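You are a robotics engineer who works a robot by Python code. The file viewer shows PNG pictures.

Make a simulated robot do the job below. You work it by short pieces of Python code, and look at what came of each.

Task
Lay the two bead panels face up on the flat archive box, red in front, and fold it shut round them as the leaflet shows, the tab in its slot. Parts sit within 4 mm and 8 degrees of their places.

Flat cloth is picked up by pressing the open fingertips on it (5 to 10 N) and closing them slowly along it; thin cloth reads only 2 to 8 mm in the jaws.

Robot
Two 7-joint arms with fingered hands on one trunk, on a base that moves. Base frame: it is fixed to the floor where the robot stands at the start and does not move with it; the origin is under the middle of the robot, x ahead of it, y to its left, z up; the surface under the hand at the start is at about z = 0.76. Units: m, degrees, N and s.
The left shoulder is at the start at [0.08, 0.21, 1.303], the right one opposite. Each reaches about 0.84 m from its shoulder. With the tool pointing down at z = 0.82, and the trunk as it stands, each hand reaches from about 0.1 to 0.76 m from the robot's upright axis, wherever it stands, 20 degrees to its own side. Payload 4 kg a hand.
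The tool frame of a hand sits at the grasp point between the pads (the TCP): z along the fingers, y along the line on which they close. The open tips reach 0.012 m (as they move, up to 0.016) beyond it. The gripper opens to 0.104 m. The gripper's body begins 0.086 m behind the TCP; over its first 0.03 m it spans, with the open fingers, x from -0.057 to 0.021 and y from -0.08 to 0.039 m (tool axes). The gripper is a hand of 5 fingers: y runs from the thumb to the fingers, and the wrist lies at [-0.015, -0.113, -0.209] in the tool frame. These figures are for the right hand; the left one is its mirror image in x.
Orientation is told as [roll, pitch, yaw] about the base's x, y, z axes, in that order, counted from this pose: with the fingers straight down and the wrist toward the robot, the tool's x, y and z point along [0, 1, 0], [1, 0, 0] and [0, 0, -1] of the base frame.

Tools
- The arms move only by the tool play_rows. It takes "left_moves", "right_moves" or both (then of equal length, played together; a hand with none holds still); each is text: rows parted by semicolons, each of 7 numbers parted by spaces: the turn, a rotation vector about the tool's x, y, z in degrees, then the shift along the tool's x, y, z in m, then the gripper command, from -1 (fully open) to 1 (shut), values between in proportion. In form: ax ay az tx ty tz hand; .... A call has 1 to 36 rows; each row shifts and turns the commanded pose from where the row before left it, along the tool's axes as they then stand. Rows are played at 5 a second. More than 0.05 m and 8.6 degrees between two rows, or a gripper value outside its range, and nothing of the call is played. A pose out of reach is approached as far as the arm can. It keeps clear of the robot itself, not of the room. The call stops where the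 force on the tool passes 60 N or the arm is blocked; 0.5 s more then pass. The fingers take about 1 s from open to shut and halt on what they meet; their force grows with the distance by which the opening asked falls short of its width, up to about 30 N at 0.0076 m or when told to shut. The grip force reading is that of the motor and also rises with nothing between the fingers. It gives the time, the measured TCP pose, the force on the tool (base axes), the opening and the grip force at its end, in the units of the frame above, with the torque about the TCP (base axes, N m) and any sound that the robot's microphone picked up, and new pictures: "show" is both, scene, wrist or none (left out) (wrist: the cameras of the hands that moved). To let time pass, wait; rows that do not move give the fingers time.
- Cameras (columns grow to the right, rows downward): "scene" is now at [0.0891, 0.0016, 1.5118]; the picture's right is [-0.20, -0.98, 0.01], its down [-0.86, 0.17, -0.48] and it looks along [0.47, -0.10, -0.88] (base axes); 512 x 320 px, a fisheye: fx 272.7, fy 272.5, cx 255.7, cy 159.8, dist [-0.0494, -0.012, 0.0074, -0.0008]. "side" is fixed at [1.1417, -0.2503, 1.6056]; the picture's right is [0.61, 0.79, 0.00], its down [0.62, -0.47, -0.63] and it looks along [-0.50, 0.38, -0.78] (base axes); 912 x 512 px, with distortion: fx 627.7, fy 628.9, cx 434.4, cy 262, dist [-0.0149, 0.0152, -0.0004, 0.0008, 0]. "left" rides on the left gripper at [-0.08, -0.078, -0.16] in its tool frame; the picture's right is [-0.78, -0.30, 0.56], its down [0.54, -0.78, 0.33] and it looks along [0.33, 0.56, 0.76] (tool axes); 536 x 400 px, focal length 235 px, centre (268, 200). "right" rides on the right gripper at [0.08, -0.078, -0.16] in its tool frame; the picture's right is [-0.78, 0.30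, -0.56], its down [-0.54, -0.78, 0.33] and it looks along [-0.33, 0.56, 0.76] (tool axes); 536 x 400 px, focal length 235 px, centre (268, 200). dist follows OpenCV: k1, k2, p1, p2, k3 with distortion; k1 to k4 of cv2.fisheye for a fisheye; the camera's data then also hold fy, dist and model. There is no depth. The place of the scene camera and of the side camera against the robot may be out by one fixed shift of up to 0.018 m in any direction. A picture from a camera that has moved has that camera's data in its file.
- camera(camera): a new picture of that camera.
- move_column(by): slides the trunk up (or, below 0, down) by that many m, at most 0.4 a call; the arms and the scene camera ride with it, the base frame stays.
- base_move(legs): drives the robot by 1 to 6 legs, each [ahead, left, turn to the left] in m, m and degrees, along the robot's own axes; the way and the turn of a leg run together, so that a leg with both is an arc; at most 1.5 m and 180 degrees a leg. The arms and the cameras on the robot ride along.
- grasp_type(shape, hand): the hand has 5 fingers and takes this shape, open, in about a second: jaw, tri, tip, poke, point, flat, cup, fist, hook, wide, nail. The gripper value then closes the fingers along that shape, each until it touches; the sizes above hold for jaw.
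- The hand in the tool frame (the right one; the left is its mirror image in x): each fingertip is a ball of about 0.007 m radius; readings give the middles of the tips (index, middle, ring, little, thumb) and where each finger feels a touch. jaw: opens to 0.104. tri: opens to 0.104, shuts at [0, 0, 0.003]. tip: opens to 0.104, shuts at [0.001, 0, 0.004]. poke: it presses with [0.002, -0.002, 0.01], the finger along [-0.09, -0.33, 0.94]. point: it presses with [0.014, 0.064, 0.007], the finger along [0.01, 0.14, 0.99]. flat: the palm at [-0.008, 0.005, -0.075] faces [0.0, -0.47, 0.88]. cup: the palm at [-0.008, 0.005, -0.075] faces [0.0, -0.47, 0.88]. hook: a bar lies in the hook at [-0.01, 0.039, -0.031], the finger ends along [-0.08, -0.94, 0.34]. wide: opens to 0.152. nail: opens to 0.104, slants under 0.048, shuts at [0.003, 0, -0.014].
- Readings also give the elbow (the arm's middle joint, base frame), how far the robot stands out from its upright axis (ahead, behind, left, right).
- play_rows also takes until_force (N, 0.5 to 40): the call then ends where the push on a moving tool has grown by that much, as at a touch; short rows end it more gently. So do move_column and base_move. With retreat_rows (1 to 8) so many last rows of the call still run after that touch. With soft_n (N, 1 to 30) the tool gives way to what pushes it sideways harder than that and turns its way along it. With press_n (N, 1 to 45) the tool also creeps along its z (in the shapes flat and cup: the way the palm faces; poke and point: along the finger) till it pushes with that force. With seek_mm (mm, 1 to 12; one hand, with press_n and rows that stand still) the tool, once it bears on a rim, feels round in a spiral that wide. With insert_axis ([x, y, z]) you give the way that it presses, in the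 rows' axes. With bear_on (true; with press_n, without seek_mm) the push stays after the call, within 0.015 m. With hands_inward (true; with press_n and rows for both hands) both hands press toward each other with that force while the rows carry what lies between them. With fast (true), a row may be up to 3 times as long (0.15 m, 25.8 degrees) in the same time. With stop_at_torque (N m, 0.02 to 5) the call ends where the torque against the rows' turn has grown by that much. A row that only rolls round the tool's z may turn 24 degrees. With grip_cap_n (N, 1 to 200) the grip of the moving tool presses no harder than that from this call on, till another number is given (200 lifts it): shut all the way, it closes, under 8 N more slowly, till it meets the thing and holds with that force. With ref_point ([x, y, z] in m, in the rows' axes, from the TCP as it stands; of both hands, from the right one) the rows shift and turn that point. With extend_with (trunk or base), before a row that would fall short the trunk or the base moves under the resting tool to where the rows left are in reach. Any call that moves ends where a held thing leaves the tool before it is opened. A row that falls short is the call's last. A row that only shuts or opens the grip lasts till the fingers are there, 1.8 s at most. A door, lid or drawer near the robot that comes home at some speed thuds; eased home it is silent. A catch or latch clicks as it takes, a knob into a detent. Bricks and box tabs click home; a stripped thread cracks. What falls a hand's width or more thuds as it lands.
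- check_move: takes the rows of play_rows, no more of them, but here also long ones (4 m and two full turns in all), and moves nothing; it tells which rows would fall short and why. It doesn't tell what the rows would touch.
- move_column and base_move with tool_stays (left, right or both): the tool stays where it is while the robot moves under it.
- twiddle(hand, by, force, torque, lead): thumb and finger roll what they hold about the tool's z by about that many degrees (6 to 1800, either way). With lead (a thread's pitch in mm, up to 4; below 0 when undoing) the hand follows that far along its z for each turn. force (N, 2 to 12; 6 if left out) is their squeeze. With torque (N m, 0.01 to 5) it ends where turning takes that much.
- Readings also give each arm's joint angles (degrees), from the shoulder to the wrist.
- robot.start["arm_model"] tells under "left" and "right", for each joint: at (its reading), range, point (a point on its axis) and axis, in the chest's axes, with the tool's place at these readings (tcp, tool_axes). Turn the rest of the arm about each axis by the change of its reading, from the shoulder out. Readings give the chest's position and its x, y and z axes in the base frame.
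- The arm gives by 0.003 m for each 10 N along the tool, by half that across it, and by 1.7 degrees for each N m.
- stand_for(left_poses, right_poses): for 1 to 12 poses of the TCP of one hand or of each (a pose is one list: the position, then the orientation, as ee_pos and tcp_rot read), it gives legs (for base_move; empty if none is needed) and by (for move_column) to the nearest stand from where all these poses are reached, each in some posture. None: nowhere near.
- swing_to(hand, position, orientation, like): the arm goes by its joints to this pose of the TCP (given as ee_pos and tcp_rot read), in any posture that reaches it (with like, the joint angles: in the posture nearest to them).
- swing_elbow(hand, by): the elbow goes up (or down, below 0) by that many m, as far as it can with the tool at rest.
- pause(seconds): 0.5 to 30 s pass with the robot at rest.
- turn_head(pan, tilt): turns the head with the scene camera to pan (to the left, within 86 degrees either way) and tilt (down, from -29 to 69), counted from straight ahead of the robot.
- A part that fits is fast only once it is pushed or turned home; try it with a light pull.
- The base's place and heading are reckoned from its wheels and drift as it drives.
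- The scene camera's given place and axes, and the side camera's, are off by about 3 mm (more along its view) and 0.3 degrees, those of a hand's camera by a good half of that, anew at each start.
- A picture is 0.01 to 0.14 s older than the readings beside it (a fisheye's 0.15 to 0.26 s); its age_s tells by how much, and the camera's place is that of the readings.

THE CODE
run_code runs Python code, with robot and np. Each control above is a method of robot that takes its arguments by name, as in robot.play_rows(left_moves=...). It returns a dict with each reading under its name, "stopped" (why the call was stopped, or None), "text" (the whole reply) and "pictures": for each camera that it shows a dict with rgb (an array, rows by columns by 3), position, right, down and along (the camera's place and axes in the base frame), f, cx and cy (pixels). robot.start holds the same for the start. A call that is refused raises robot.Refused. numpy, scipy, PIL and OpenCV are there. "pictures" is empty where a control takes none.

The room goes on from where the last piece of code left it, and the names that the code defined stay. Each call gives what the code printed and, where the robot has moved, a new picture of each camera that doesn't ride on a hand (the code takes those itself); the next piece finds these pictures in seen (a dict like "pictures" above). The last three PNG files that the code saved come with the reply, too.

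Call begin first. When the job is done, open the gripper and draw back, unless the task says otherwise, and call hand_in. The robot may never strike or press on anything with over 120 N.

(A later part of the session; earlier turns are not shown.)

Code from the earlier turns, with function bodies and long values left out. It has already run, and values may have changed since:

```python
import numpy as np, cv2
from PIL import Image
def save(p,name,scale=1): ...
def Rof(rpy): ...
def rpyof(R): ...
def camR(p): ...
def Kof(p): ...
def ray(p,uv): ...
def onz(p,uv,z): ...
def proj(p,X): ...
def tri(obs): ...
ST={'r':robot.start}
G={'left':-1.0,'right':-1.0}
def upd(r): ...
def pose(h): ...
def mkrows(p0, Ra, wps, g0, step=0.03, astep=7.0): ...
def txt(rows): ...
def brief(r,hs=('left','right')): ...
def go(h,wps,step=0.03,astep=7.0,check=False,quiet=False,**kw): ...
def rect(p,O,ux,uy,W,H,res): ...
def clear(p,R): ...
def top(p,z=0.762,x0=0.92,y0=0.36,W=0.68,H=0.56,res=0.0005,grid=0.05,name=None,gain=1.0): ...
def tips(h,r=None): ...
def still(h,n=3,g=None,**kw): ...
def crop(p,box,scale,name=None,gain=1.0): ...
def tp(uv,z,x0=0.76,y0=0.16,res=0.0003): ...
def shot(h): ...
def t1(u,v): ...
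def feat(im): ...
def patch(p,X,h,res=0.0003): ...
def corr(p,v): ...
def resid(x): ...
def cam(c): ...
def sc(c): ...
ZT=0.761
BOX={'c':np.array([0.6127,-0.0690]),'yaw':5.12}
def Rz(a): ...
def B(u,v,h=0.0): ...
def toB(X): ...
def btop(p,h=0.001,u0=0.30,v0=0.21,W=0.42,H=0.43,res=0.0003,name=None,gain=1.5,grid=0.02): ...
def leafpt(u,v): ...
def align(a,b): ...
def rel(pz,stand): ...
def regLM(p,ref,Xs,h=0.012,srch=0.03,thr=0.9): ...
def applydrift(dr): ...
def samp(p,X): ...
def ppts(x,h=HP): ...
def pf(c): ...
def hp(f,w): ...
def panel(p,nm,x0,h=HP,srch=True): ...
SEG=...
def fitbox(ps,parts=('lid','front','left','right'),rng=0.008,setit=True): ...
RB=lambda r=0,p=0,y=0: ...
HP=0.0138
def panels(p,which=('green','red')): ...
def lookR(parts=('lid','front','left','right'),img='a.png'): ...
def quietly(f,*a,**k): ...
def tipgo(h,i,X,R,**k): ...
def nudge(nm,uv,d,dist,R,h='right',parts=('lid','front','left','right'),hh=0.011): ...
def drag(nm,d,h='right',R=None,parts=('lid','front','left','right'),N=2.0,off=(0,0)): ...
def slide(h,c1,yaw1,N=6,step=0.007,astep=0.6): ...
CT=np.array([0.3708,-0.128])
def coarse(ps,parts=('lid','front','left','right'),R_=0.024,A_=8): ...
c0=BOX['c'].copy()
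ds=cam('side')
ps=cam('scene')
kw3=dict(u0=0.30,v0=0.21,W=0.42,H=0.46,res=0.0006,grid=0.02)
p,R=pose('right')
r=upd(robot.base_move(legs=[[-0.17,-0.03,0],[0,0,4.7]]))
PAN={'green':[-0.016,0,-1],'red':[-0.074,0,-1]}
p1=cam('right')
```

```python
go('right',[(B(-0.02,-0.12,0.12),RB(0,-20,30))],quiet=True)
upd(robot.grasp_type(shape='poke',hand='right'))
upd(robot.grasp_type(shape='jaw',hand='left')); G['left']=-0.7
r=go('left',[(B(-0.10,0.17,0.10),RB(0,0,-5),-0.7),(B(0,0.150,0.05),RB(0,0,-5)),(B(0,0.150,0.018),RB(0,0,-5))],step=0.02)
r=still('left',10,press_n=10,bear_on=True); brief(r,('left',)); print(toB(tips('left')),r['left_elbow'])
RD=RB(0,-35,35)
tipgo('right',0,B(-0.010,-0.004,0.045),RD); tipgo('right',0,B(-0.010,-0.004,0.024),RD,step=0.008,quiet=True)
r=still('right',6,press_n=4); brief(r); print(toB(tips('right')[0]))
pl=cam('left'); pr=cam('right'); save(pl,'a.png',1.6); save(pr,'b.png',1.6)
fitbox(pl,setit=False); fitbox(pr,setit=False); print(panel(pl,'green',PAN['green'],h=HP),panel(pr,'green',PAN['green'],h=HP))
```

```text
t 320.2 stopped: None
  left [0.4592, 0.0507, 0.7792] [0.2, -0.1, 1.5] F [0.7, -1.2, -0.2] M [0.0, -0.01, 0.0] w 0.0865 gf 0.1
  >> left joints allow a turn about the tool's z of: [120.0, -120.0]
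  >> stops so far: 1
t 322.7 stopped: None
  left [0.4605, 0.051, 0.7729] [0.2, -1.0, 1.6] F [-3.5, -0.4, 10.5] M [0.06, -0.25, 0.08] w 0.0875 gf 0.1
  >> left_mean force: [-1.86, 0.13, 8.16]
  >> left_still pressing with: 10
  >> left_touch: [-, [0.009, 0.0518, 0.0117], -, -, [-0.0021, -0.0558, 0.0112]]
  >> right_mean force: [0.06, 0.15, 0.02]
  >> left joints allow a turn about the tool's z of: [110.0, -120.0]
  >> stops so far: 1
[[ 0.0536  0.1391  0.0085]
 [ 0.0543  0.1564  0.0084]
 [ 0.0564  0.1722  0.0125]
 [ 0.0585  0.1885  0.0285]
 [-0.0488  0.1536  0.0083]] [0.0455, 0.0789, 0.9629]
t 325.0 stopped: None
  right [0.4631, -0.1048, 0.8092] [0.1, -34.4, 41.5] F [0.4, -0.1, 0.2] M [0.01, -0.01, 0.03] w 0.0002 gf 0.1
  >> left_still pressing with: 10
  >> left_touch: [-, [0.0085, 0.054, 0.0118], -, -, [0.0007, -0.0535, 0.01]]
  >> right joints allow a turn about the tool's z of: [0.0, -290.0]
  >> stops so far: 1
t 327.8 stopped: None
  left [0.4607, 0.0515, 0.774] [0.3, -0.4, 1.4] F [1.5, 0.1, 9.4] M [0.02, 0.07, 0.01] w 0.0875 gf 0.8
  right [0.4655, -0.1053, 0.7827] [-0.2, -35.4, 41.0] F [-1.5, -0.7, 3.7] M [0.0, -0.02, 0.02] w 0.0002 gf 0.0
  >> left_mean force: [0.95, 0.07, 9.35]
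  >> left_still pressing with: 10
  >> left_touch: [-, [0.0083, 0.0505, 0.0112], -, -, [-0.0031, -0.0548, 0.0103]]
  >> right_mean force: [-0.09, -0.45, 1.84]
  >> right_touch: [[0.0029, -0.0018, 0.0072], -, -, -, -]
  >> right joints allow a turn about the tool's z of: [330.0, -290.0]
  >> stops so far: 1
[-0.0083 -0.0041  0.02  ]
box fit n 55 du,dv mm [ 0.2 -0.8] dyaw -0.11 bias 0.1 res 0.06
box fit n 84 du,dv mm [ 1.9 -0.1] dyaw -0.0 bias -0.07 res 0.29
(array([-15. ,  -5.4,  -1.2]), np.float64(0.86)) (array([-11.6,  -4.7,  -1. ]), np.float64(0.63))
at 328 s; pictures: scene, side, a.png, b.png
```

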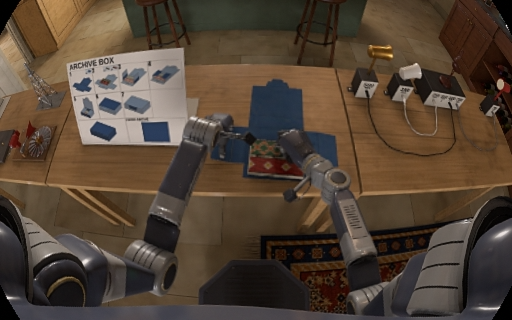

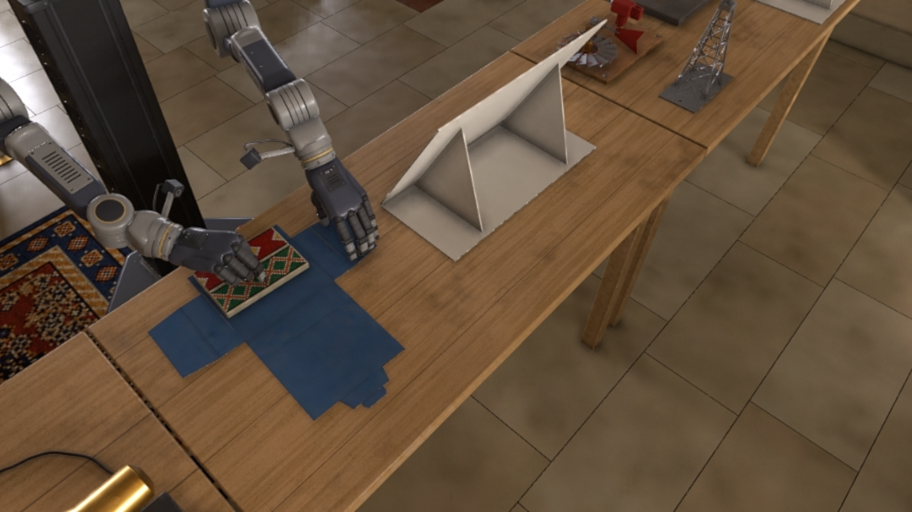

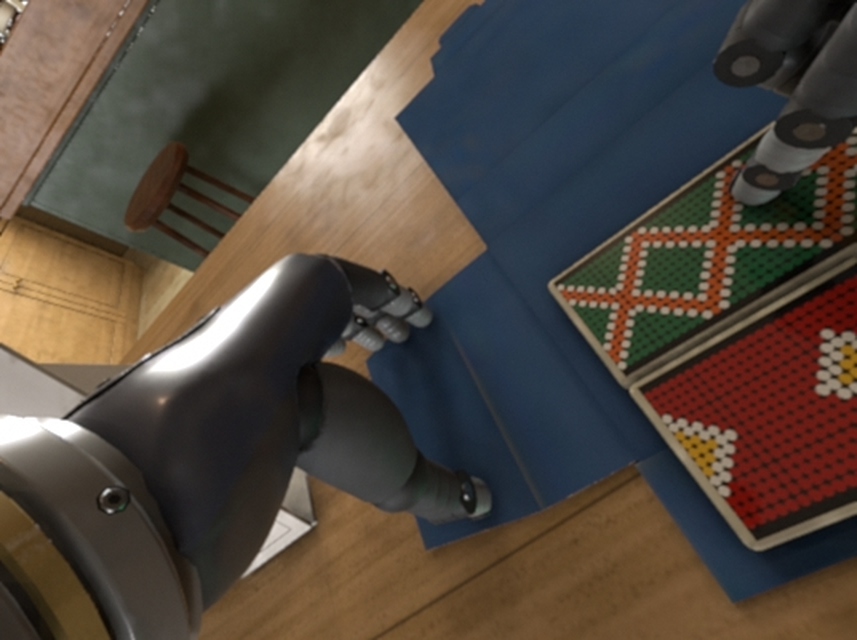

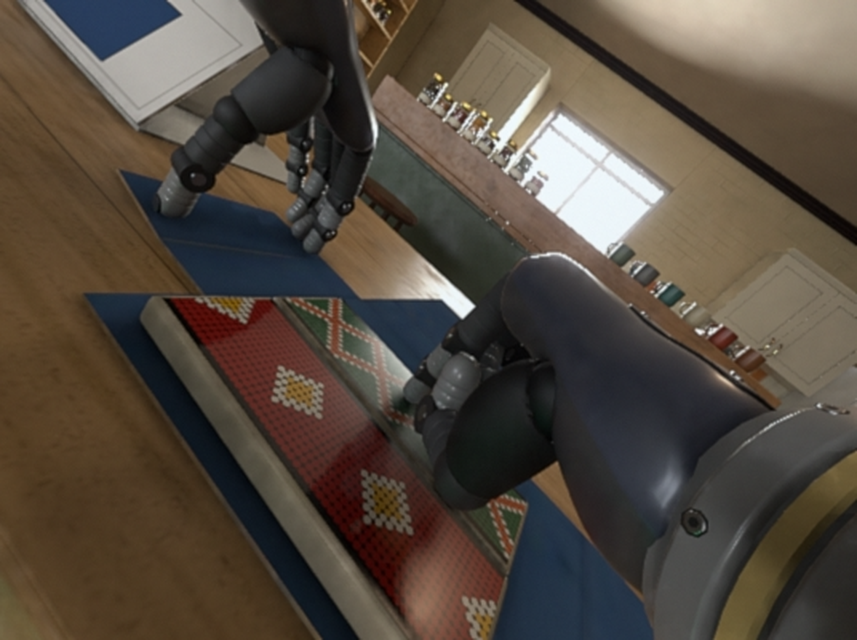

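```python
def measL(nm,guess):
    p=cam('left'); quietly(fitbox,p); x,s=panel(p,nm,guess,h=HP); 
    if s>0.5: PAN[nm]=[x[0]/1000,x[1]/1000,x[2]]
    return x,s
def dragto(nm,tgt,N=4,tol=0.0007,it=8,first=0.02):
    x,s=measL(nm,PAN[nm]); print('start',x,s)
    for i in range(it):
        e=np.array(tgt)-x[:2]/1000; n=np.linalg.norm(e)
        if n<tol or s<0.5: break
        st=min(first,n*0.8 if n>0.004 else n*0.7); dd=e/n*st
        R=pose('right')[1]; k=max(2,int(np.ceil(st/0.002)))
        t=R.T@Rz(BOX['yaw'])@np.array([dd[0],dd[1],0])/k
        r=upd(robot.play_rows(right_moves=txt([[0,0,0,*t,G['right']]]*k+[[0]*6+[G['right']]]),press_n=N))
        x,s=measL(nm,np.array(PAN[nm])+[dd[0]*0.8,dd[1]*0.8,0]); print(np.round(dd*1000,1),x,s,'tip',np.round(toB(tips('right')[0])*1000,1),r['right_wrist_force'],r['stopped'])
    return x
dragto('green',(0.0305,-0.0003),first=0.012)
```

```text
start [-15.1  -4.6  -1. ] 0.87
[11.9  1.1] [-4.2 -3.4 -1.3] 0.83 tip [ 3.2 -0.8 20.6] [-2.1, -1.1, 3.2] None
[12.   1.1] [ 4.2 -2.7 -1.5] 0.8 tip [15.1 -1.4 19.9] [-0.9, -0.2, 3.1] None
[12.   1.1] [14.5 -1.4 -1.8] 0.78 tip [31.1  0.2 20.6] [-1.6, -0.9, 1.9] None
[12.   0.8] [14.7 -1.5 -1.7] 0.81 tip [34.4  1.7 19.3] [-3.0, 0.1, 4.2] None
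[12.   0.9] [15.1 -1.5 -1.8] 0.83 tip [43.7 -1.2 19.5] [-1.1, -0.6, 1.8] None
[12.   0.9] [26.5 -3.9  5.8] 0.76 tip [55.1  1.8 19.1] [-0.2, -1.2, 3.7] None
[3.2 2.9] [26.5 -4.   5.8] 0.76 tip [59.7  2.1 17.7] [0.1, 0.3, -0.1] None
[3.2 3. ] [26.5 -3.9  5.7] 0.74 tip [66.   9.7 13.3] [-0.1, 0.3, 0.1] None
at 340 s; pictures: scene, side
```

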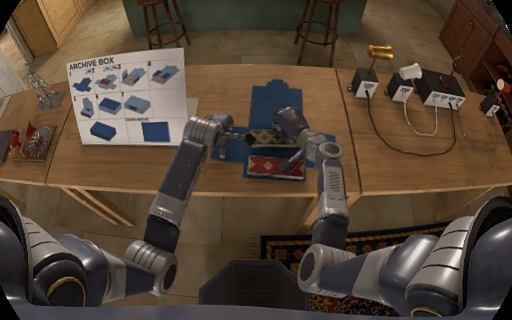

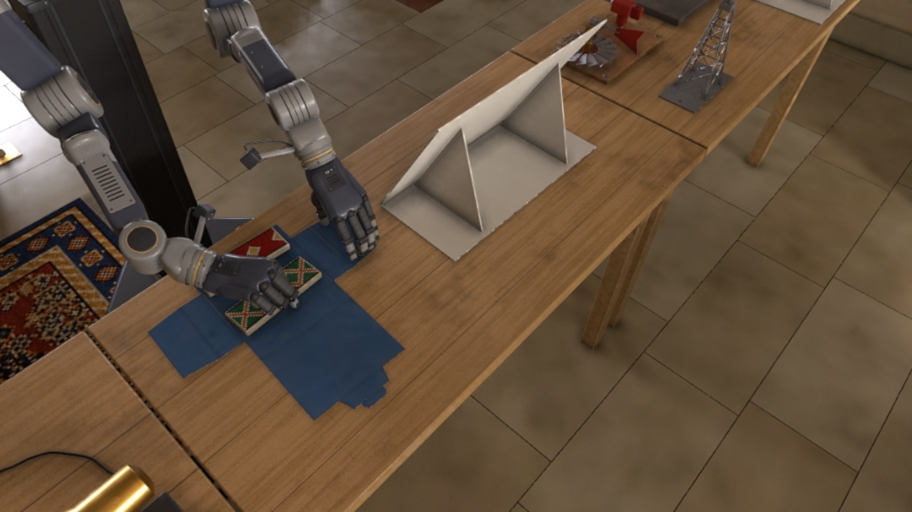

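```python
p,R=pose('right'); go('right',[(p+[0.002,0,0.035],R)],step=0.01,quiet=True)
RN=RB(0,-15,35)
def nudge2(nm,side,off,tgt,R=None,hh=0.0115,tol=0.0005,maxit=24,big=0.006):
    R=RN if R is None else R
    x,s=measL(nm,PAN[nm]); c=x[:2]/1000; M=Rz(x[2])[:2,:2]
    d={'+u':(1,0),'-u':(-1,0),'+v':(0,1),'-v':(0,-1)}[side]; d=np.array(d,float)
    half=0.029 if side[1]=='u' else 0.080
    perp=np.array([0,1.]) if side[1]=='u' else np.array([1.,0])
    s0=c+M@(-d*(half+0.0135)+perp*off); k=0 if side[1]=='u' else 1
    tipgo('right',0,B(s0[0],s0[1],0.04),R,quiet=True); tipgo('right',0,B(s0[0],s0[1],hh),R,step=0.008,quiet=True)
    x0=x.copy(); log=[]
    for i in range(maxit):
        rem=(tgt-x[k]/1000)*d[k]
        if rem<tol or s<0.5: break
        moved=abs(x[k]-x0[k])>0.5
        st=(0.003 if i==0 else 0.001) if not moved and rem<0.008 else min(big,max(0.0005,(rem-0.001)*0.6))
        t=R.T@Rz(BOX['yaw'])@np.array([d[0],d[1],0])*st/3
        r=upd(robot.play_rows(right_moves=txt([[0,0,0,*t,G['right']]]*3)))
        x,s=measL(nm,PAN[nm]); log.append((round(st*1000,1),*x.tolist()))
    print(log)
    p,Rn=pose('right'); dw=Rz(BOX['yaw'])@np.array([d[0],d[1],0])
    go('right',[(p-dw*0.005,Rn),(p-dw*0.005+[0,0,0.03],Rn)],step=0.008,quiet=True)
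    print(nm,measL(nm,PAN[nm]))
nudge2('green','+v',-0.0,-0.0003)
nudge2('green','+u',0.048,0.0303)
```

```text
[(3.0, 26.6, -3.8, 5.9), (1.0, 26.5, -3.7, 5.9), (1.0, 26.6, -3.7, 5.9), (1.0, 26.5, -3.7, 5.9), (1.0, 26.9, -2.3, 6.2), (np.float64(0.6), 27.4, 0.1, 6.7)]
green (array([27.5,  0.1,  6.7]), np.float64(0.9))
[(3.0, 28.0, -0.5, 7.0), (np.float64(0.8), 28.0, -0.5, 7.0), (np.float64(0.8), 28.0, -0.5, 7.0), (np.float64(0.8), 28.1, -0.4, 7.2), (np.float64(0.7), 28.4, -0.4, 7.4), (np.float64(0.5), 29.0, -0.5, 7.7), (0.5, 29.6, -0.3, 7.5), (0.5, 29.9, -0.3, 7.6)]
green (array([28.1, -0.3,  6.4]), np.float64(0.5))
at 362 s; pictures: scene, side
```

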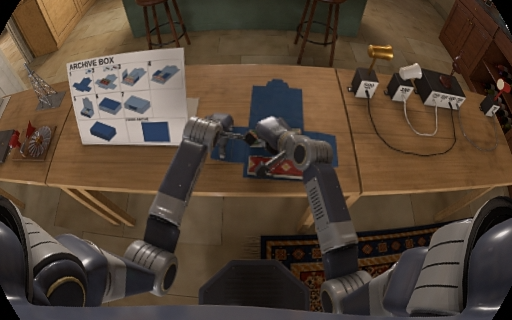

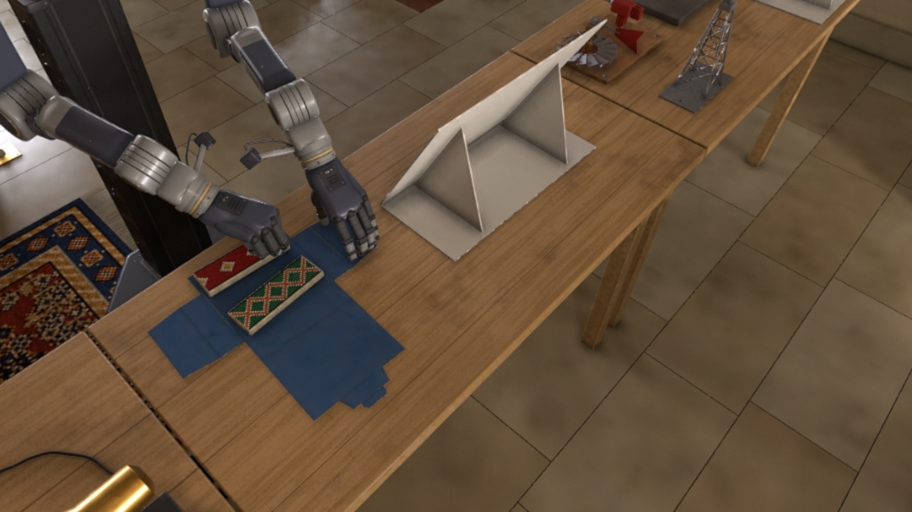

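```python
def away():
    p,R=pose('right'); go('right',[(p+[0,0,0.02],R),(B(-0.02,-0.13,0.10),RB(0,0,20))],quiet=True)
away(); still('right',2)
pl=cam('left'); pr=cam('right')
fitbox(pl); panels(pl); a=btop(pl,h=HP,u0=0.10,v0=0.11,W=0.22,H=0.22,res=0.0003,grid=0.01)
fitbox(pr); panels(pr); b=btop(pr,h=HP,u0=0.10,v0=0.11,W=0.22,H=0.22,res=0.0003,grid=0.01)
Image.fromarray(np.hstack([a,b])).save('a.png')
```

```text
box fit n 60 du,dv mm [-0.  0.] dyaw 0.0 bias 0.09 res 0.07
green [28.1 -0.   6.4] 0.91
red [-73.2  -3.6  -1.1] 0.91
box fit n 146 du,dv mm [ 1.3 -1.2] dyaw 0.1 bias 0.2 res 0.18
green [28.3  0.7  6.2] 0.96
red [-73.   -2.8  -0.9] 0.98
at 364 s; pictures: scene, side, a.png
```

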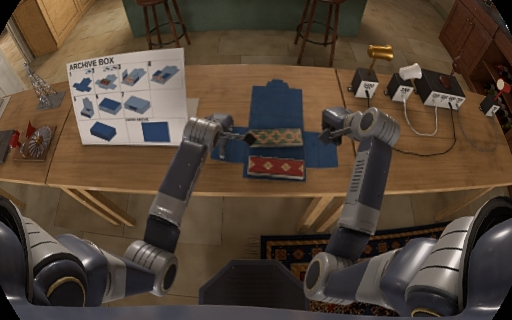

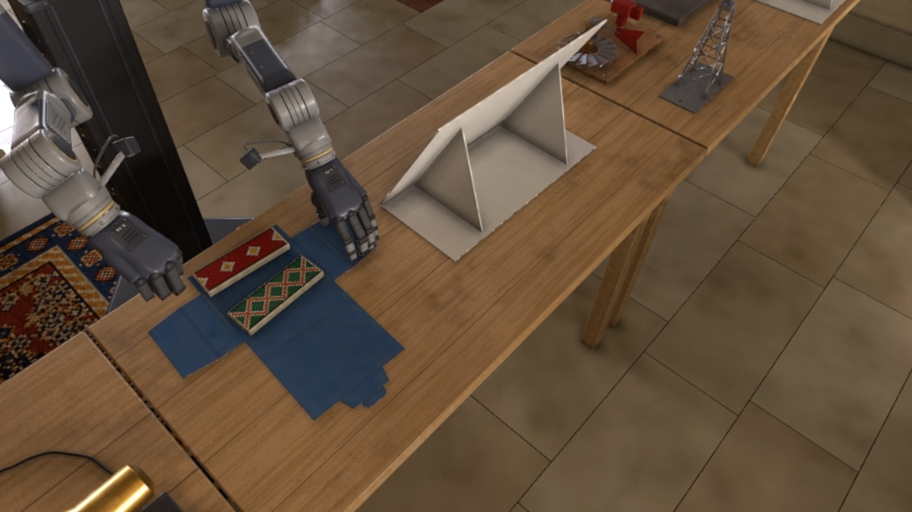

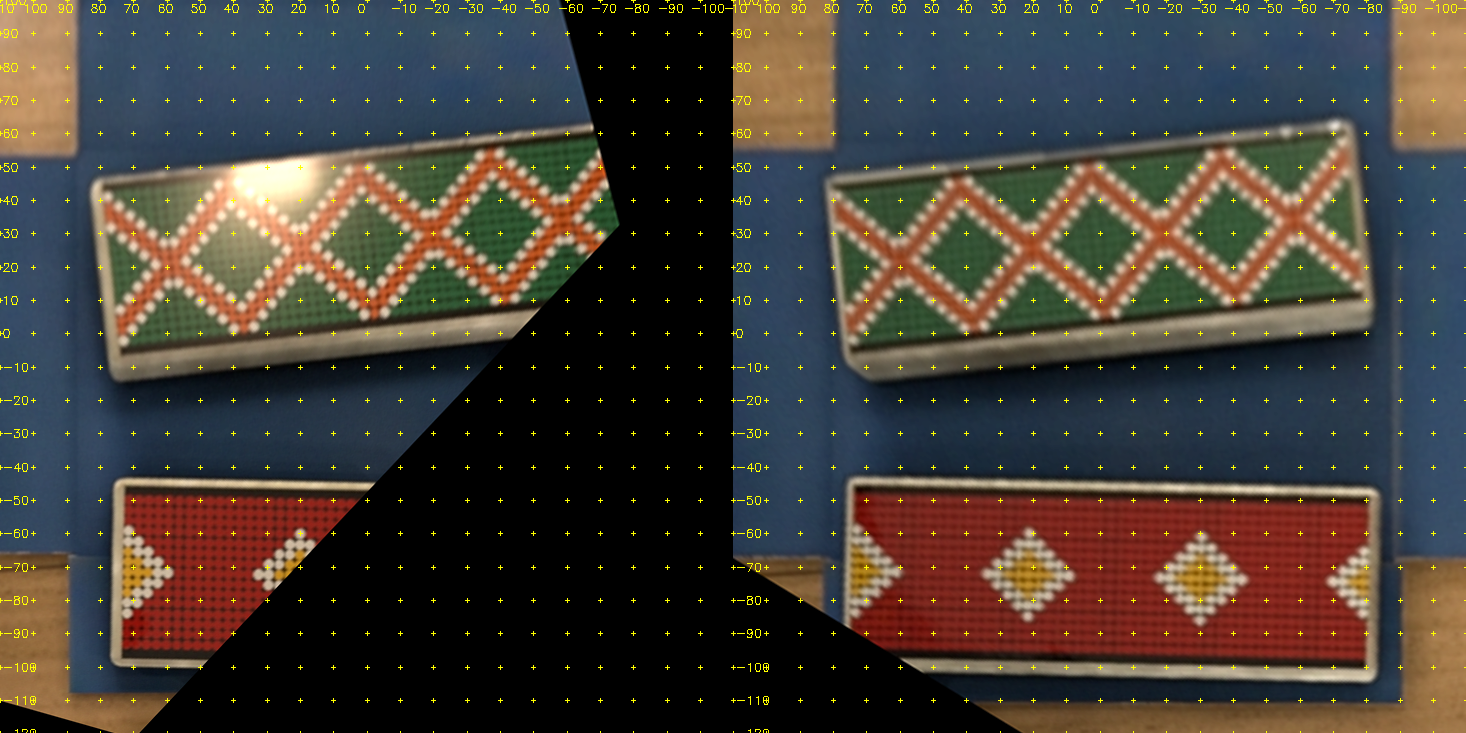

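```python
p,R=pose('left'); go('left',[(p+[0,0,0.03],R),(B(-0.02,0.18,0.20),RB(-10,0,-5))],step=0.015)
upd(robot.grasp_type(shape='jaw',hand='right'))
gy_=6.2; gcb=np.array([0.0283,0.0005]); q=gcb+Rz(gy_)[:2,:2]@np.array([0,-0.02])
go('right',[(B(q[0],q[1],0.05),RB(0,0,gy_),-0.5)],quiet=True); still('right',2)
go('right',[(B(q[0],q[1],0.0145),RB(0,0,gy_))],step=0.006,until_force=4)
r=upd(robot.play_rows(right_moves='0 0 0 0 0 0 -0.35;0 0 0 0 0 0 -0.25;0 0 0 0 0 0 -0.15;0 0 0 0 0 0 -0.05;0 0 0 0 0 0 0.15;0 0 0 0 0 0 0.15;0 0 0 0 0 0 0.15',grip_cap_n=10)); G['right']=0.15
brief(r,('right',))
p,R=pose('right'); go('right',[(p+[0,0,0.002],R,None,2)],quiet=True)
for i in range(4):
    pr=cam('right'); quietly(fitbox,pr); x,s=panel(pr,'green',PAN['green'],h=HP+0.0015); print(x,s)
    PAN['green']=[x[0]/1000,x[1]/1000,x[2]]
    if np.hypot(x[0]-30.3,x[1]+0.5)<0.6 and abs(x[2])<0.7: break
    p,R=pose('right'); cn=B(x[0]/1000,x[1]/1000,0); ct=B(0.0303,-0.0005,0)
    go('right',[(ct+Rz(-x[2])@(p-cn),Rz(-x[2])@R,None,4)],astep=1.5,quiet=True); PAN['green']=[0.0303,0,0]
```

```text
t 365.2 stopped: stopped in row 3 (left hand): the held thing left the tool; the commanded pose is now the measured one
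  left [0.4591, 0.0515, 0.7836] [0.2, -0.1, 1.5] F [0.0, 0.2, 0.7] M [-0.01, 0.0, 0.03] w 0.0874 gf 0.1
  >> left joints allow a turn about the tool's z of: [120.0, -120.0]
  >> stops so far: 1
  >> stopped in row 3 (left hand): the held thing left the tool; the commanded pose is now the measured one
t 370.4 stopped: None
  right [0.5068, -0.1159, 0.776] [0.3, -0.2, 12.2] F [0.8, -0.1, -0.4] M [-0.03, -0.02, 0.01] w 0.0777 gf 0.1
  >> right joints allow a turn about the tool's z of: [100.0, -110.0]
  >> stops so far: 1
t 372.9 stopped: None
  right [0.5073, -0.1159, 0.7755] [0.3, -0.2, 12.2] F [-1.1, -0.6, -0.1] M [0.0, -0.01, -0.02] w 0.0524 gf 10.2
  >> left_mean force: [0.22, -0.01, 0.0]
  >> right_mean force: [-0.19, -0.04, -0.05]
  >> right_touch: [[0.0062, 0.0294, 0.0041], [-0.0114, 0.0299, 0.0041], [-0.0279, 0.0304, 0.0002], -, [0.0008, -0.0261, 0.0024]]
  >> right joints allow a turn about the tool's z of: [100.0, -110.0]
  >> stops so far: 1
[32.8  1.2  6.6] 0.86
[27.5  0.3 -0.1] 0.85
[30.6 -1.6  0.3] 0.85
[30.4 -0.4  0.2] 0.84
at 377 s; pictures: scene, side
```

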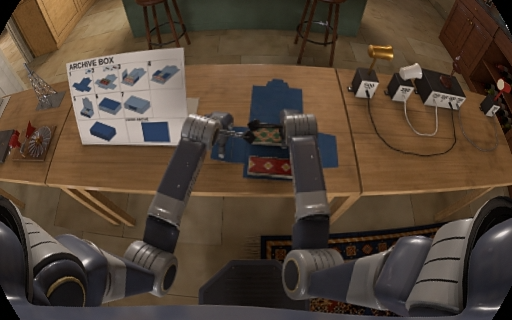

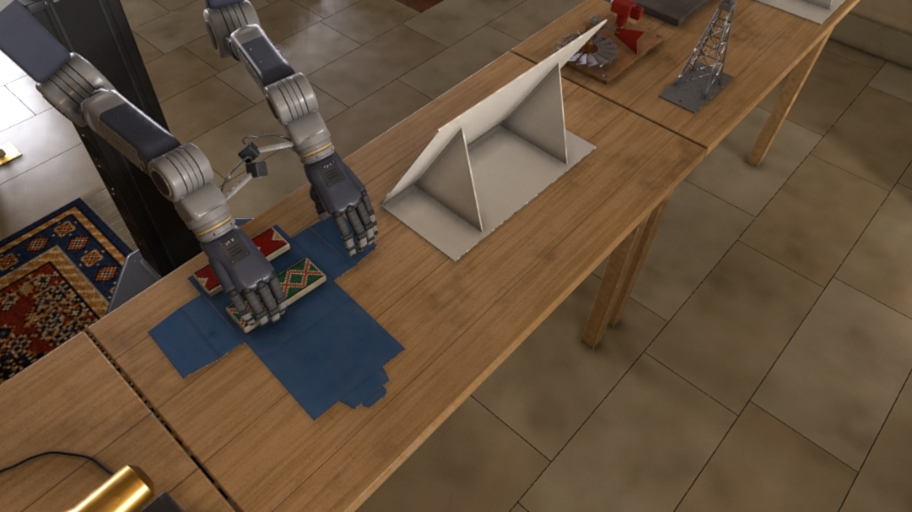

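```python
_go=go
class Stop(Exception): pass
def go(h,wps,soft=False,**k):
    r=_go(h,wps,**k)
    if k.get('check'): return r
    if r['stopped'] and 'held thing left' in r['stopped'] and G[h]<0:
        r=_go(h,wps[-1:],**k) if len(wps)==1 else _go(h,wps,**k)
    if r['stopped'] and not ('until_force' in k and 'as much as was asked' in r['stopped']):
        brief(r); raise Stop(r['stopped'])
    if 'out of reach' in r['text']:
        print('!!',[l for l in r['text'].split('\n') if 'out of reach' in l])
        if not soft: raise Stop('reach')
    return r
p,R=pose('left'); go('left',[(p+[-0.03,0.01,0.015],R),(B(-0.05,0.19,0.10),R),(B(-0.02,0.18,0.20),RB(-10,0,-5))],step=0.015)
p,R=pose('right'); go('right',[(p+[0,0,-0.002],R,None,3)])
r=upd(robot.play_rows(right_moves='0 0 0 0 0 0 0.05;0 0 0 0 0 0 -0.05;0 0 0 0 0 0 -0.15;0 0 0 0 0 0 -0.3;0 0 0 0 0 0 -0.4;0 0 0 0 0 0 -0.4')); G['right']=-0.4
p,R=pose('right'); go('right',[(p+[0,0,0.03],R)],step=0.008,quiet=True)
p1=lookR(img=None); pl=cam('left'); fitbox(pl,setit=False); save(pl,'a.png',1.6)
```

```text
t 380.8 stopped: None
  left [0.4342, 0.0744, 0.9587] [-9.8, -0.2, 1.6] F [0.0, 0.6, 0.1] M [0.03, 0.03, 0.03] w 0.0875 gf 0.0
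  >> right_touch: [[0.006, 0.0296, 0.0038], [-0.0104, 0.0309, 0.0039], [-0.0285, 0.0302, 0.0007], -, [-0.0007, -0.0272, 0.0029]]
  >> left joints allow a turn about the tool's z of: [190.0, -190.0]
  >> stops so far: 1
t 381.7 stopped: None
  right [0.505, -0.1158, 0.7765] [0.2, -0.5, 5.8] F [-0.3, 0.2, -0.2] M [0.02, 0.01, 0.02] w 0.0525 gf 10.2
  >> right_touch: [[0.0053, 0.0303, 0.0041], [-0.0109, 0.0298, 0.0048], [-0.0268, 0.0297, 0.0002], -, [0.0004, -0.0273, 0.0031]]
  >> right joints allow a turn about the tool's z of: [90.0, -120.0]
  >> stops so far: 1
box fit n 112 du,dv mm [-0.1  2.4] dyaw -0.21 bias 0.22 res 0.12
green [30.  -0.1  0.1] 0.97
red [-73.6  -2.9  -1. ] 0.98
box fit n 136 du,dv mm [ 0.5 -0.1] dyaw -0.15 bias 0.08 res 0.08
at 387 s; pictures: scene, side, a.png
```

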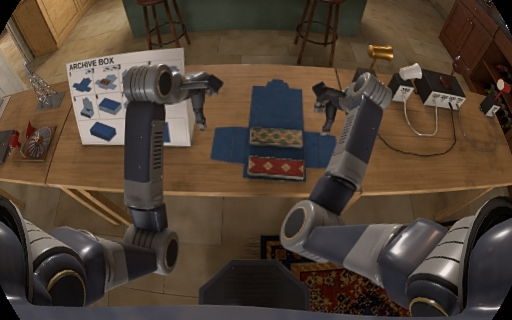

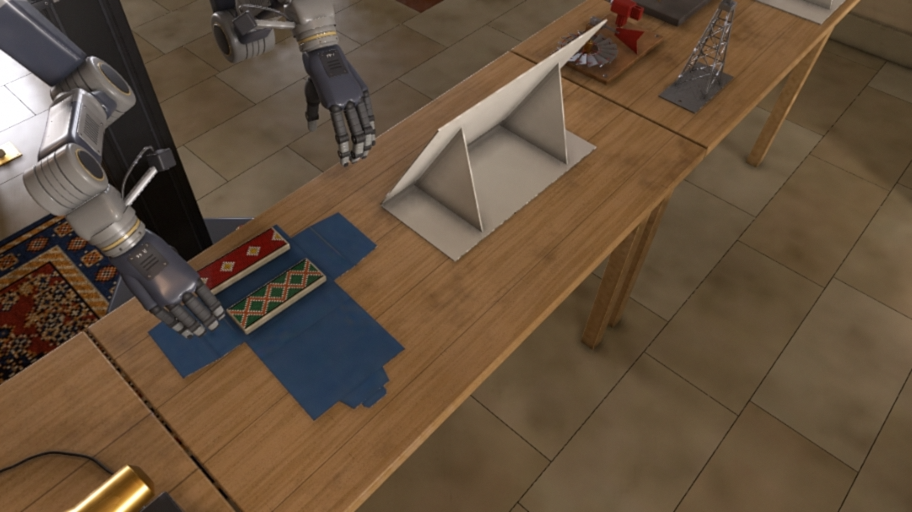

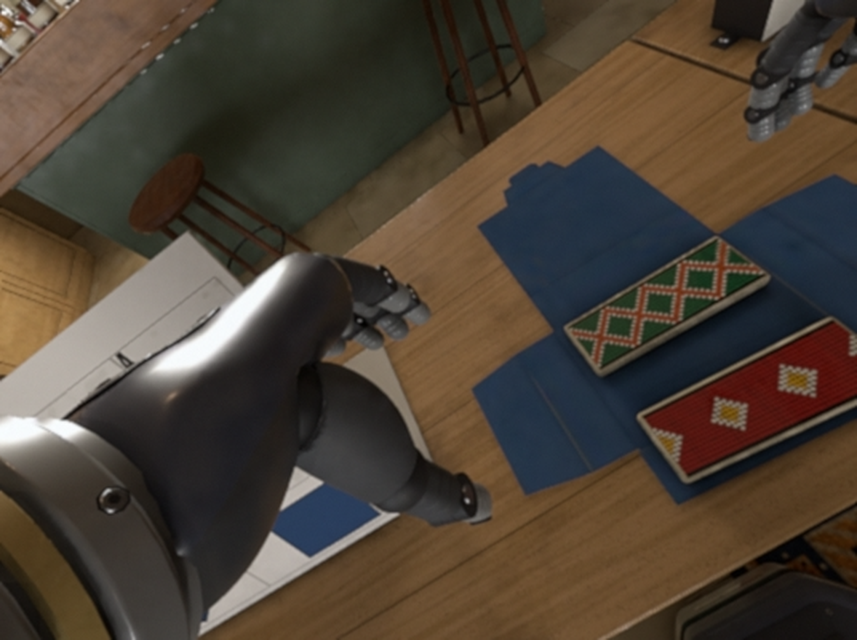

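```python
gy_=-1.0; gcb=np.array([-0.0736,-0.0029]); q=gcb+Rz(gy_)[:2,:2]@np.array([0,-0.02])
go('right',[(B(q[0],q[1],0.05),RB(0,0,gy_),-0.5)],quiet=True); still('right',2)
go('right',[(B(q[0],q[1],0.0145),RB(0,0,gy_))],step=0.006,until_force=4)
r=upd(robot.play_rows(right_moves='0 0 0 0 0 0 -0.35;0 0 0 0 0 0 -0.25;0 0 0 0 0 0 -0.15;0 0 0 0 0 0 -0.05;0 0 0 0 0 0 0.15;0 0 0 0 0 0 0.15;0 0 0 0 0 0 0.15',grip_cap_n=10)); G['right']=0.15
brief(r,('right',))
p,R=pose('right'); go('right',[(p+[0,0,0.002],R,None,2)],quiet=True)
for i in range(5):
    pr=cam('right'); quietly(fitbox,pr); x,s=panel(pr,'red',PAN['red'],h=HP+0.0015); print(x,s)
    if s<0.5: break
    PAN['red']=[x[0]/1000,x[1]/1000,x[2]]
    if np.hypot((x[0]+52)/3,x[1]-0.0)<0.6 and abs(x[2])<0.7: break
    p,R=pose('right'); cn=B(x[0]/1000,x[1]/1000,0); ct=B(-0.052,0,0)
    go('right',[(ct+Rz(-x[2])@(p-cn),Rz(-x[2])@R,None,4)],astep=1.5,step=0.005,quiet=True); PAN['red']=[-0.052,0,0]
p,R=pose('right'); go('right',[(p+[0,0,-0.002],R,None,3)])
r=upd(robot.play_rows(right_moves='0 0 0 0 0 0 0.05;0 0 0 0 0 0 -0.05;0 0 0 0 0 0 -0.15;0 0 0 0 0 0 -0.2;0 0 0 0 0 0 -0.2')); G['right']=-0.2
p,R=pose('right'); go('right',[(p+[0,0,0.03],R)],step=0.008,quiet=True)
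p1=lookR(img=None); pl=cam('left'); fitbox(pl); panels(pl)
```

```text
t 392.0 stopped: None
  right [0.4031, -0.1275, 0.7756] [-0.1, 0.0, 5.3] F [0.3, 0.2, 0.0] M [-0.01, 0.01, 0.04] w 0.077 gf 0.0
  >> right joints allow a turn about the tool's z of: [160.0, -190.0]
  >> stops so far: 1
t 394.3 stopped: None
  right [0.4031, -0.1275, 0.7754] [-0.1, 0.0, 5.3] F [-0.6, 0.1, -0.2] M [-0.03, 0.0, -0.05] w 0.0524 gf 10.4
  >> left_mean force: [-0.15, -0.03, 0.09]
  >> right_mean force: [-0.07, -0.05, -0.05]
  >> right_touch: [[0.0057, 0.0283, 0.004], [-0.0104, 0.0291, 0.0041], [-0.0265, 0.0293, 0.001], -, [0.0013, -0.0282, 0.0023]]
  >> right joints allow a turn about the tool's z of: [160.0, -190.0]
  >> stops so far: 1
[-72.3  -4.1  -1.2] 0.83
[-52.6  -0.1  -0.5] 0.8
t 397.1 stopped: None
  right [0.4226, -0.123, 0.775] [0.2, 0.1, 6.3] F [0.2, -0.3, -0.7] M [-0.04, 0.02, -0.01] w 0.0523 gf 9.7
  >> right_touch: [[0.0064, 0.0298, 0.0042], [-0.0104, 0.0281, 0.0034], [-0.0266, 0.0281, -0.0005], -, [0.0003, -0.0279, 0.0027]]
  >> right joints allow a turn about the tool's z of: [150.0, -190.0]
  >> stops so far: 1
box fit n 142 du,dv mm [0.6 1.2] dyaw 0.23 bias 0.01 res 0.11
green [30.  -0.1  0.1] 0.97
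red [-53.8   1.   -0.6] 0.98
box fit n 158 du,dv mm [ 0.9 -0.7] dyaw -0.16 bias 0.08 res 0.08
green [30.  -0.7  0.3] 0.92
red [-54.    0.2  -0.5] 0.95
at 402 s; pictures: scene, side
```

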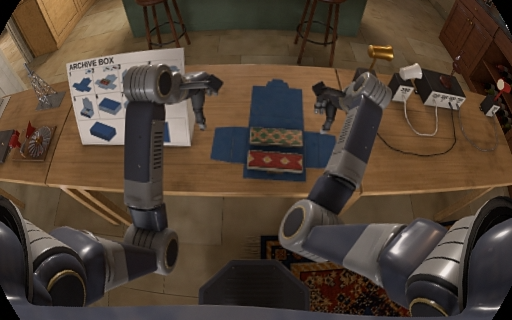

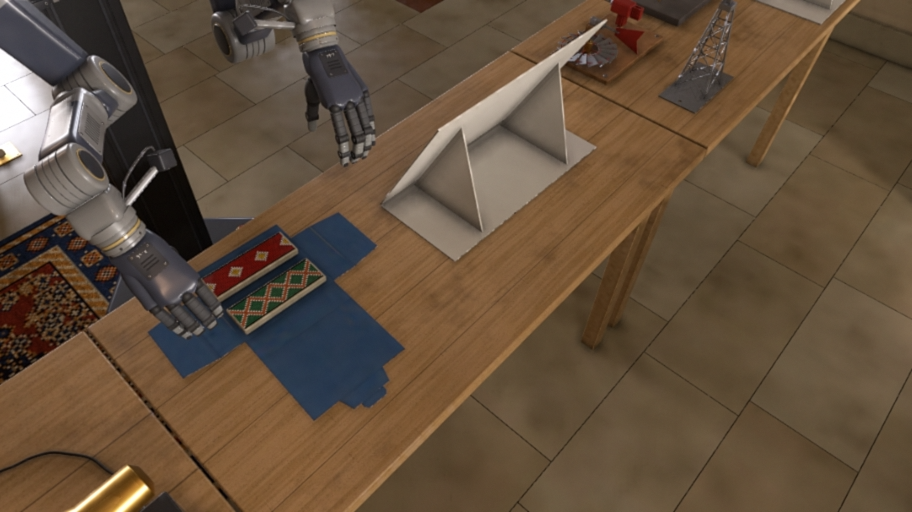

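```python
RP=RB(0,0,-0.7)
go('right',[(B(-0.10,-0.05,0.09),RP,-1),(B(-0.158,0.011,0.05),RP,-1)],quiet=True); still('right',2)
go('right',[(B(-0.158,0.011,0.0145),RP)],step=0.008,quiet=True)
x,s=measL('red',PAN['red']); print(x,s)
for i in range(16):
    rem=-0.0308-x[0]/1000
    if rem<0.0005 or s<0.5: break
    st=0.010 if i==0 else min(0.007,max(0.0006,(rem-0.001)*0.6))
    k=max(2,int(st/0.002)); t=RP.T@Rz(BOX['yaw'])@np.array([st/k,0,0])
    r=upd(robot.play_rows(right_moves=txt([[0,0,0,*t,-1]]*k)))
    x,s=measL('red',np.array(PAN['red'])+[st*0.6,0,0]); print(round(st*1000,1),x,s,np.round(toB(r['right_ee_pos'])*1000,1))
p,R=pose('right'); go('right',[(p+[-0.007,0,0],R),(p+[-0.007,0,0.04],R)],step=0.008,quiet=True)
p1=lookR(); pl=cam('left'); fitbox(pl); panels(pl)
```

```text
[-54.1   0.2  -0.5] 0.96
10.0 [-51.7  -0.4   0.2] 0.94 [-148.4   11.2   14.7]
7.0 [-44.5  -0.4   0. ] 0.93 [-141.7   12.6   14.9]
7.0 [-37.4  -0.1   0.1] 0.93 [-134.2   12.1   15.5]
3.4 [-34.3   0.2  -0.1] 0.92 [-130.1   12.3   14.4]
1.5 [-31.5   0.    0.2] 0.93 [-129.2   12.    14.3]
0.6 [-31.   -0.1   0.3] 0.92 [-127.8   12.7   15.3]
box fit n 137 du,dv mm [-1.8 -0.3] dyaw 0.08 bias -0.06 res 0.14
green [30.  -0.1  0.1] 0.96
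red [-30.9   0.7   0.2] 0.98
box fit n 159 du,dv mm [1.8 0.4] dyaw -0.08 bias 0.06 res 0.07
green [30.  -0.7  0.3] 0.92
red [-31.1  -0.    0.3] 0.94
at 430 s; pictures: scene, side, a.png
```

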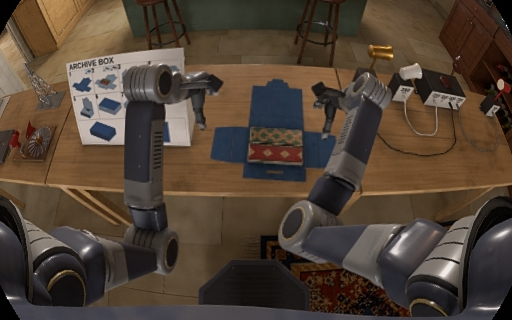

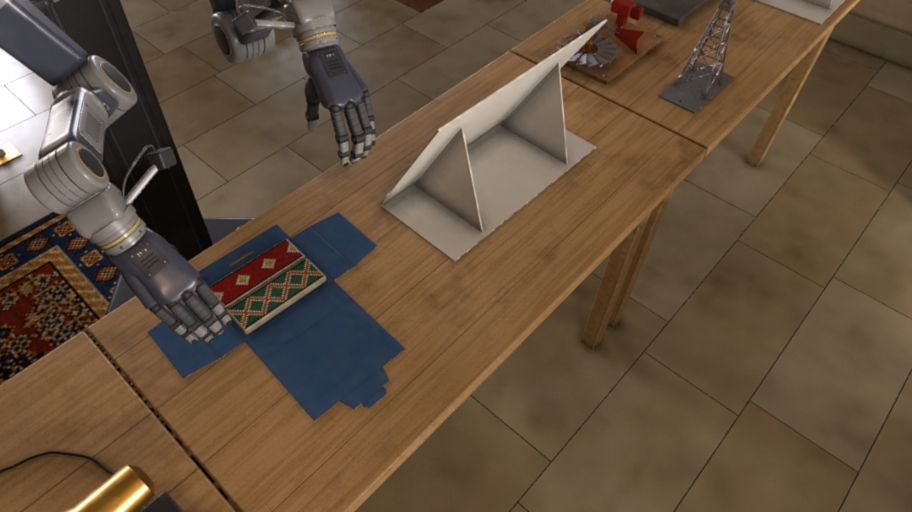

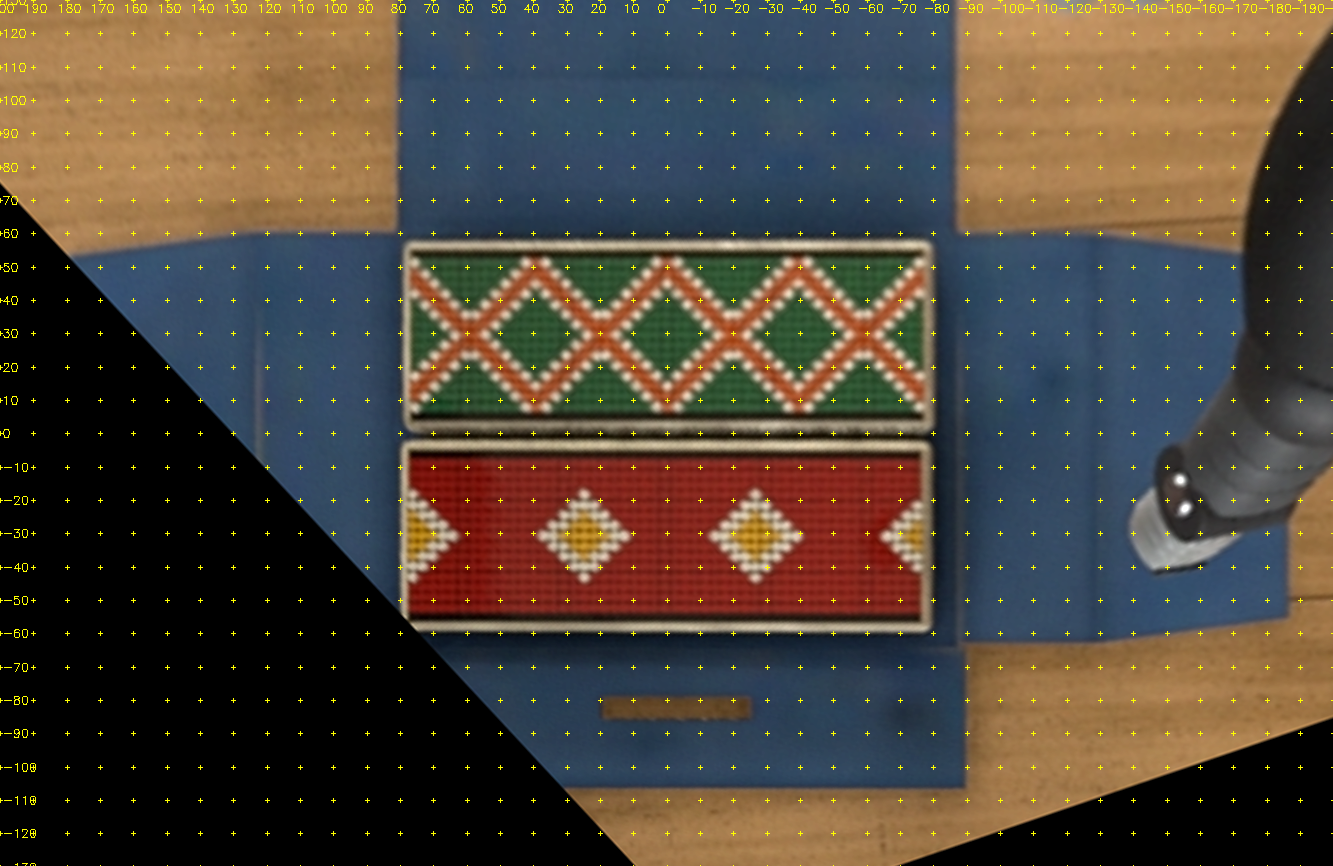

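```python
def go2(wl,wr,step=0.02,astep=6.0,check=False,soft=False,quiet=False,**kw):
    # equal numbers of waypoints; both hands reach each waypoint together
    st={h:pose(h) for h in('left','right')}; rows={'left':[],'right':[]}; g=dict(G)
    for a,b in zip(wl,wr):
        n=max(len(mkrows(*st[h],[w],g[h],step,astep)) for h,w in(('left',a),('right',b)))
        for h,w in(('left',a),('right',b)):
            w=list(w)+[None]*(3-len(w)); rr=mkrows(*st[h],[(w[0],w[1],w[2],n)],g[h],step,astep); rows[h]+=rr; g[h]=rr[-1][6]
            st[h]=(np.array(w[0]) if w[0] is not None else st[h][0], w[1] if w[1] is not None else st[h][1])
    if check:
        r=robot.check_move(left_moves=txt(rows['left'][:36]),right_moves=txt(rows['right'][:36])); print(len(rows['left']),r['text']); return r
    for i in range(0,len(rows['left']),36):
        r=upd(robot.play_rows(left_moves=txt(rows['left'][i:i+36]),right_moves=txt(rows['right'][i:i+36]),**kw))
        for h in G: G[h]=rows[h][min(i+36,len(rows[h]))-1][6]
        if r['stopped']:
            brief(r)
            if 'until_force' in kw and 'as much as' in r['stopped']: return r
            raise Stop(r['stopped'])
        if 'out of reach' in r['text'] and not soft: brief(r); raise Stop('reach')
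    if not quiet: brief(r)
    return r
def still2(n=3,**kw): return upd(robot.play_rows(left_moves=txt([[0]*6+[G['left']]]*n),right_moves=txt([[0]*6+[G['right']]]*n),**kw))
upd(robot.grasp_type(shape='poke',hand='right')); upd(robot.grasp_type(shape='poke',hand='left')); G['left']=G['right']=-1
TIP={'right':np.array([0.0022,0.0005,0.003]),'left':np.array([-0.0022,0.0005,0.003])}
def tw(h,X,R): return (np.array(X)-R@TIP[h],R)
RL=RB(0,-35,-12);RR=RB(0,-35,12)
go2([tw('left',B(0.02,0.155,0.10),RL),tw('left',B(0.03,0.155,0.03),RL),tw('left',B(0.03,0.155,0.012),RL)],[tw('right',B(0.02,-0.155,0.10),RR),tw('right',B(0.03,-0.155,0.03),RR),tw('right',B(0.03,-0.155,0.012),RR)])
r=still2(8,press_n=4); brief(r); print(toB(tips('left')[0]),toB(tips('right')[0]))
def slide2(c1,yaw1,N=4,step=0.006):
    w={};dy=yaw1-BOX['yaw']
    for h in('left','right'):
        p,R=pose(h); w[h]=[(np.array([c1[0],c1[1],ZT])+Rz(yaw1)@toB(p),Rz(dy)@R)]
    r=go2(w['left'],w['right'],step=step,press_n=N); BOX['c']=np.array(c1,float);BOX['yaw']=yaw1
c0=BOX['c'].copy()
slide2(c0+(CT-c0)*0.3,BOX['yaw']+1.5)
ds=cam('side'); ps=cam('scene'); coarse([ds,ps],R_=0.03,A_=4); fitbox(ps); print(BOX,toB(tips('left')[0]),toB(tips('right')[0]))
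```

```text
t 439.2 stopped: None
  left [0.4878, 0.0604, 0.7777] [-0.2, -35.0, -5.8] F [-0.3, 0.5, 0.9] M [0.01, 0.0, 0.02] w 0.0001 gf 0.0
  right [0.5207, -0.2528, 0.7756] [-0.2, -34.5, 18.1] F [-0.2, 0.0, -0.1] M [0.01, -0.01, -0.02] w 0.0002 gf 0.1
  >> left joints allow a turn about the tool's z of: [290.0, -320.0]
  >> right joints allow a turn about the tool's z of: [10.0, -30.0]
  >> stops so far: 1
t 441.2 stopped: None
  left [0.4918, 0.0612, 0.7695] [-0.3, -35.0, -5.8] F [1.0, 0.1, 3.9] M [-0.02, -0.02, -0.02] w 0.0001 gf 0.0
  right [0.5233, -0.2527, 0.7695] [-0.2, -34.7, 17.9] F [-1.4, 1.8, 4.1] M [0.03, 0.0, 0.03] w 0.0002 gf 0.0
  >> left_mean force: [-0.29, -0.17, 0.88]
  >> left_touch: [[-0.0022, -0.0027, 0.0063], -, -, -, -]
  >> right_mean force: [-0.52, 0.23, 1.56]
  >> right_touch: [[0.0019, -0.0018, 0.0065], -, -, -, -]
  >> left joints allow a turn about the tool's z of: [290.0, 0.0]
  >> right joints allow a turn about the tool's z of: [10.0, -20.0]
  >> stops so far: 1
[0.0337 0.155  0.0063] [ 0.0328 -0.1558  0.0071]
t 443.1 stopped: None
  left [0.4576, 0.0531, 0.7681] [-0.5, -34.4, -5.0] F [1.5, 0.3, 6.4] M [0.03, -0.04, 0.01] w 0.0001 gf 0.0
  right [0.4988, -0.2602, 0.7698] [-0.3, -35.2, 19.4] F [3.0, -0.3, 8.8] M [0.03, -0.04, -0.02] w 0.0002 gf 0.1
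  >> left_touch: [[-0.0017, 0.0006, 0.0076], -, -, -, -]
  >> right_touch: [[0.0019, -0.0017, 0.007], -, -, -, -]
  >> left joints allow a turn about the tool's z of: [0.0, 0.0]
  >> right joints allow a turn about the tool's z of: [10.0, -30.0]
  >> stops so far: 1
coarse (np.int64(52), np.float64(0.008000000000000035), np.float64(2.7755575615628914e-17), np.float64(-1.0))
box fit n 117 du,dv mm [0.7 1.2] dyaw 0.28 bias 0.58 res 0.14
{'c': array([ 0.4528, -0.1062]), 'yaw': np.float64(6.868638211751224)} [0.0277 0.1543 0.0055] [ 0.0281 -0.156   0.0067]
at 443 s; pictures: scene, side
```

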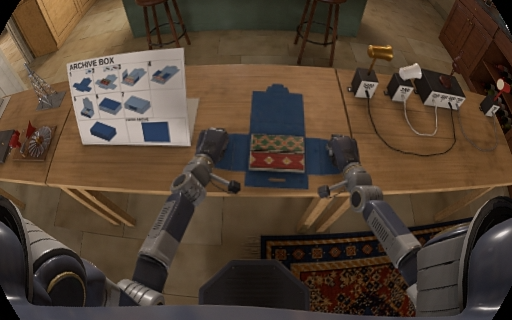

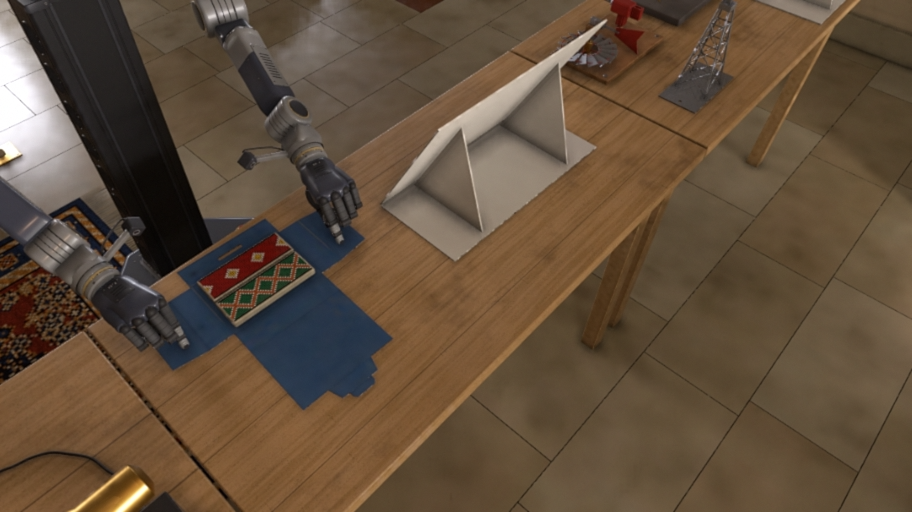

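```python
c0=BOX['c'].copy()
slide2(c0+(CT-c0)*0.75,9.5,step=0.004)
ds=cam('side'); ps=cam('scene'); coarse([ds,ps],R_=0.03,A_=4); fitbox(ps); print(BOX,toB(tips('left')[0]),toB(tips('right')[0]))
kw3=dict(u0=0.12,v0=0.26,W=0.52,H=0.26,res=0.0004,grid=0.02)
Image.fromarray(np.vstack([btop(ds,**kw3),btop(ps,**kw3)])).save('a.png')
print(ST['r']['left_joint angles'],ST['r']['right_joint angles'])
```

```text
t 447.2 stopped: None
  left [0.3904, 0.0377, 0.7673] [-0.5, -35.2, -2.0] F [2.9, -0.2, 7.5] M [-0.03, -0.04, 0.01] w 0.0001 gf 0.1
  right [0.4435, -0.2737, 0.7685] [0.1, -35.7, 21.8] F [2.3, 0.2, 7.4] M [0.08, -0.02, -0.01] w 0.0002 gf 0.1
  >> left_touch: [[-0.0012, -0.0021, 0.007], -, -, -, -]
  >> right_touch: [[0.0029, 0.0008, 0.0074], -, -, -, -]
  >> left joints allow a turn about the tool's z of: [0.0, 0.0]
  >> right joints allow a turn about the tool's z of: [20.0, -50.0]
  >> stops so far: 1
coarse (np.int64(28), np.float64(0.028000000000000053), np.float64(0.008000000000000035), np.float64(-1.0))
box fit n 64 du,dv mm [ 0.  -1.6] dyaw 0.64 bias 0.74 res 0.15
{'c': array([ 0.4195, -0.1161]), 'yaw': np.float64(9.141116768860726)} [-0.0029  0.1545  0.0043] [ 0.0008 -0.1568  0.006 ]
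[22.1, -17.2, -29.0, 81.0, 146.4, -6.4, -157.2] [-74.2, -35.8, 44.0, 78.0, 46.3, 19.1, -12.6]
at 447 s; pictures: scene, side, a.png
```

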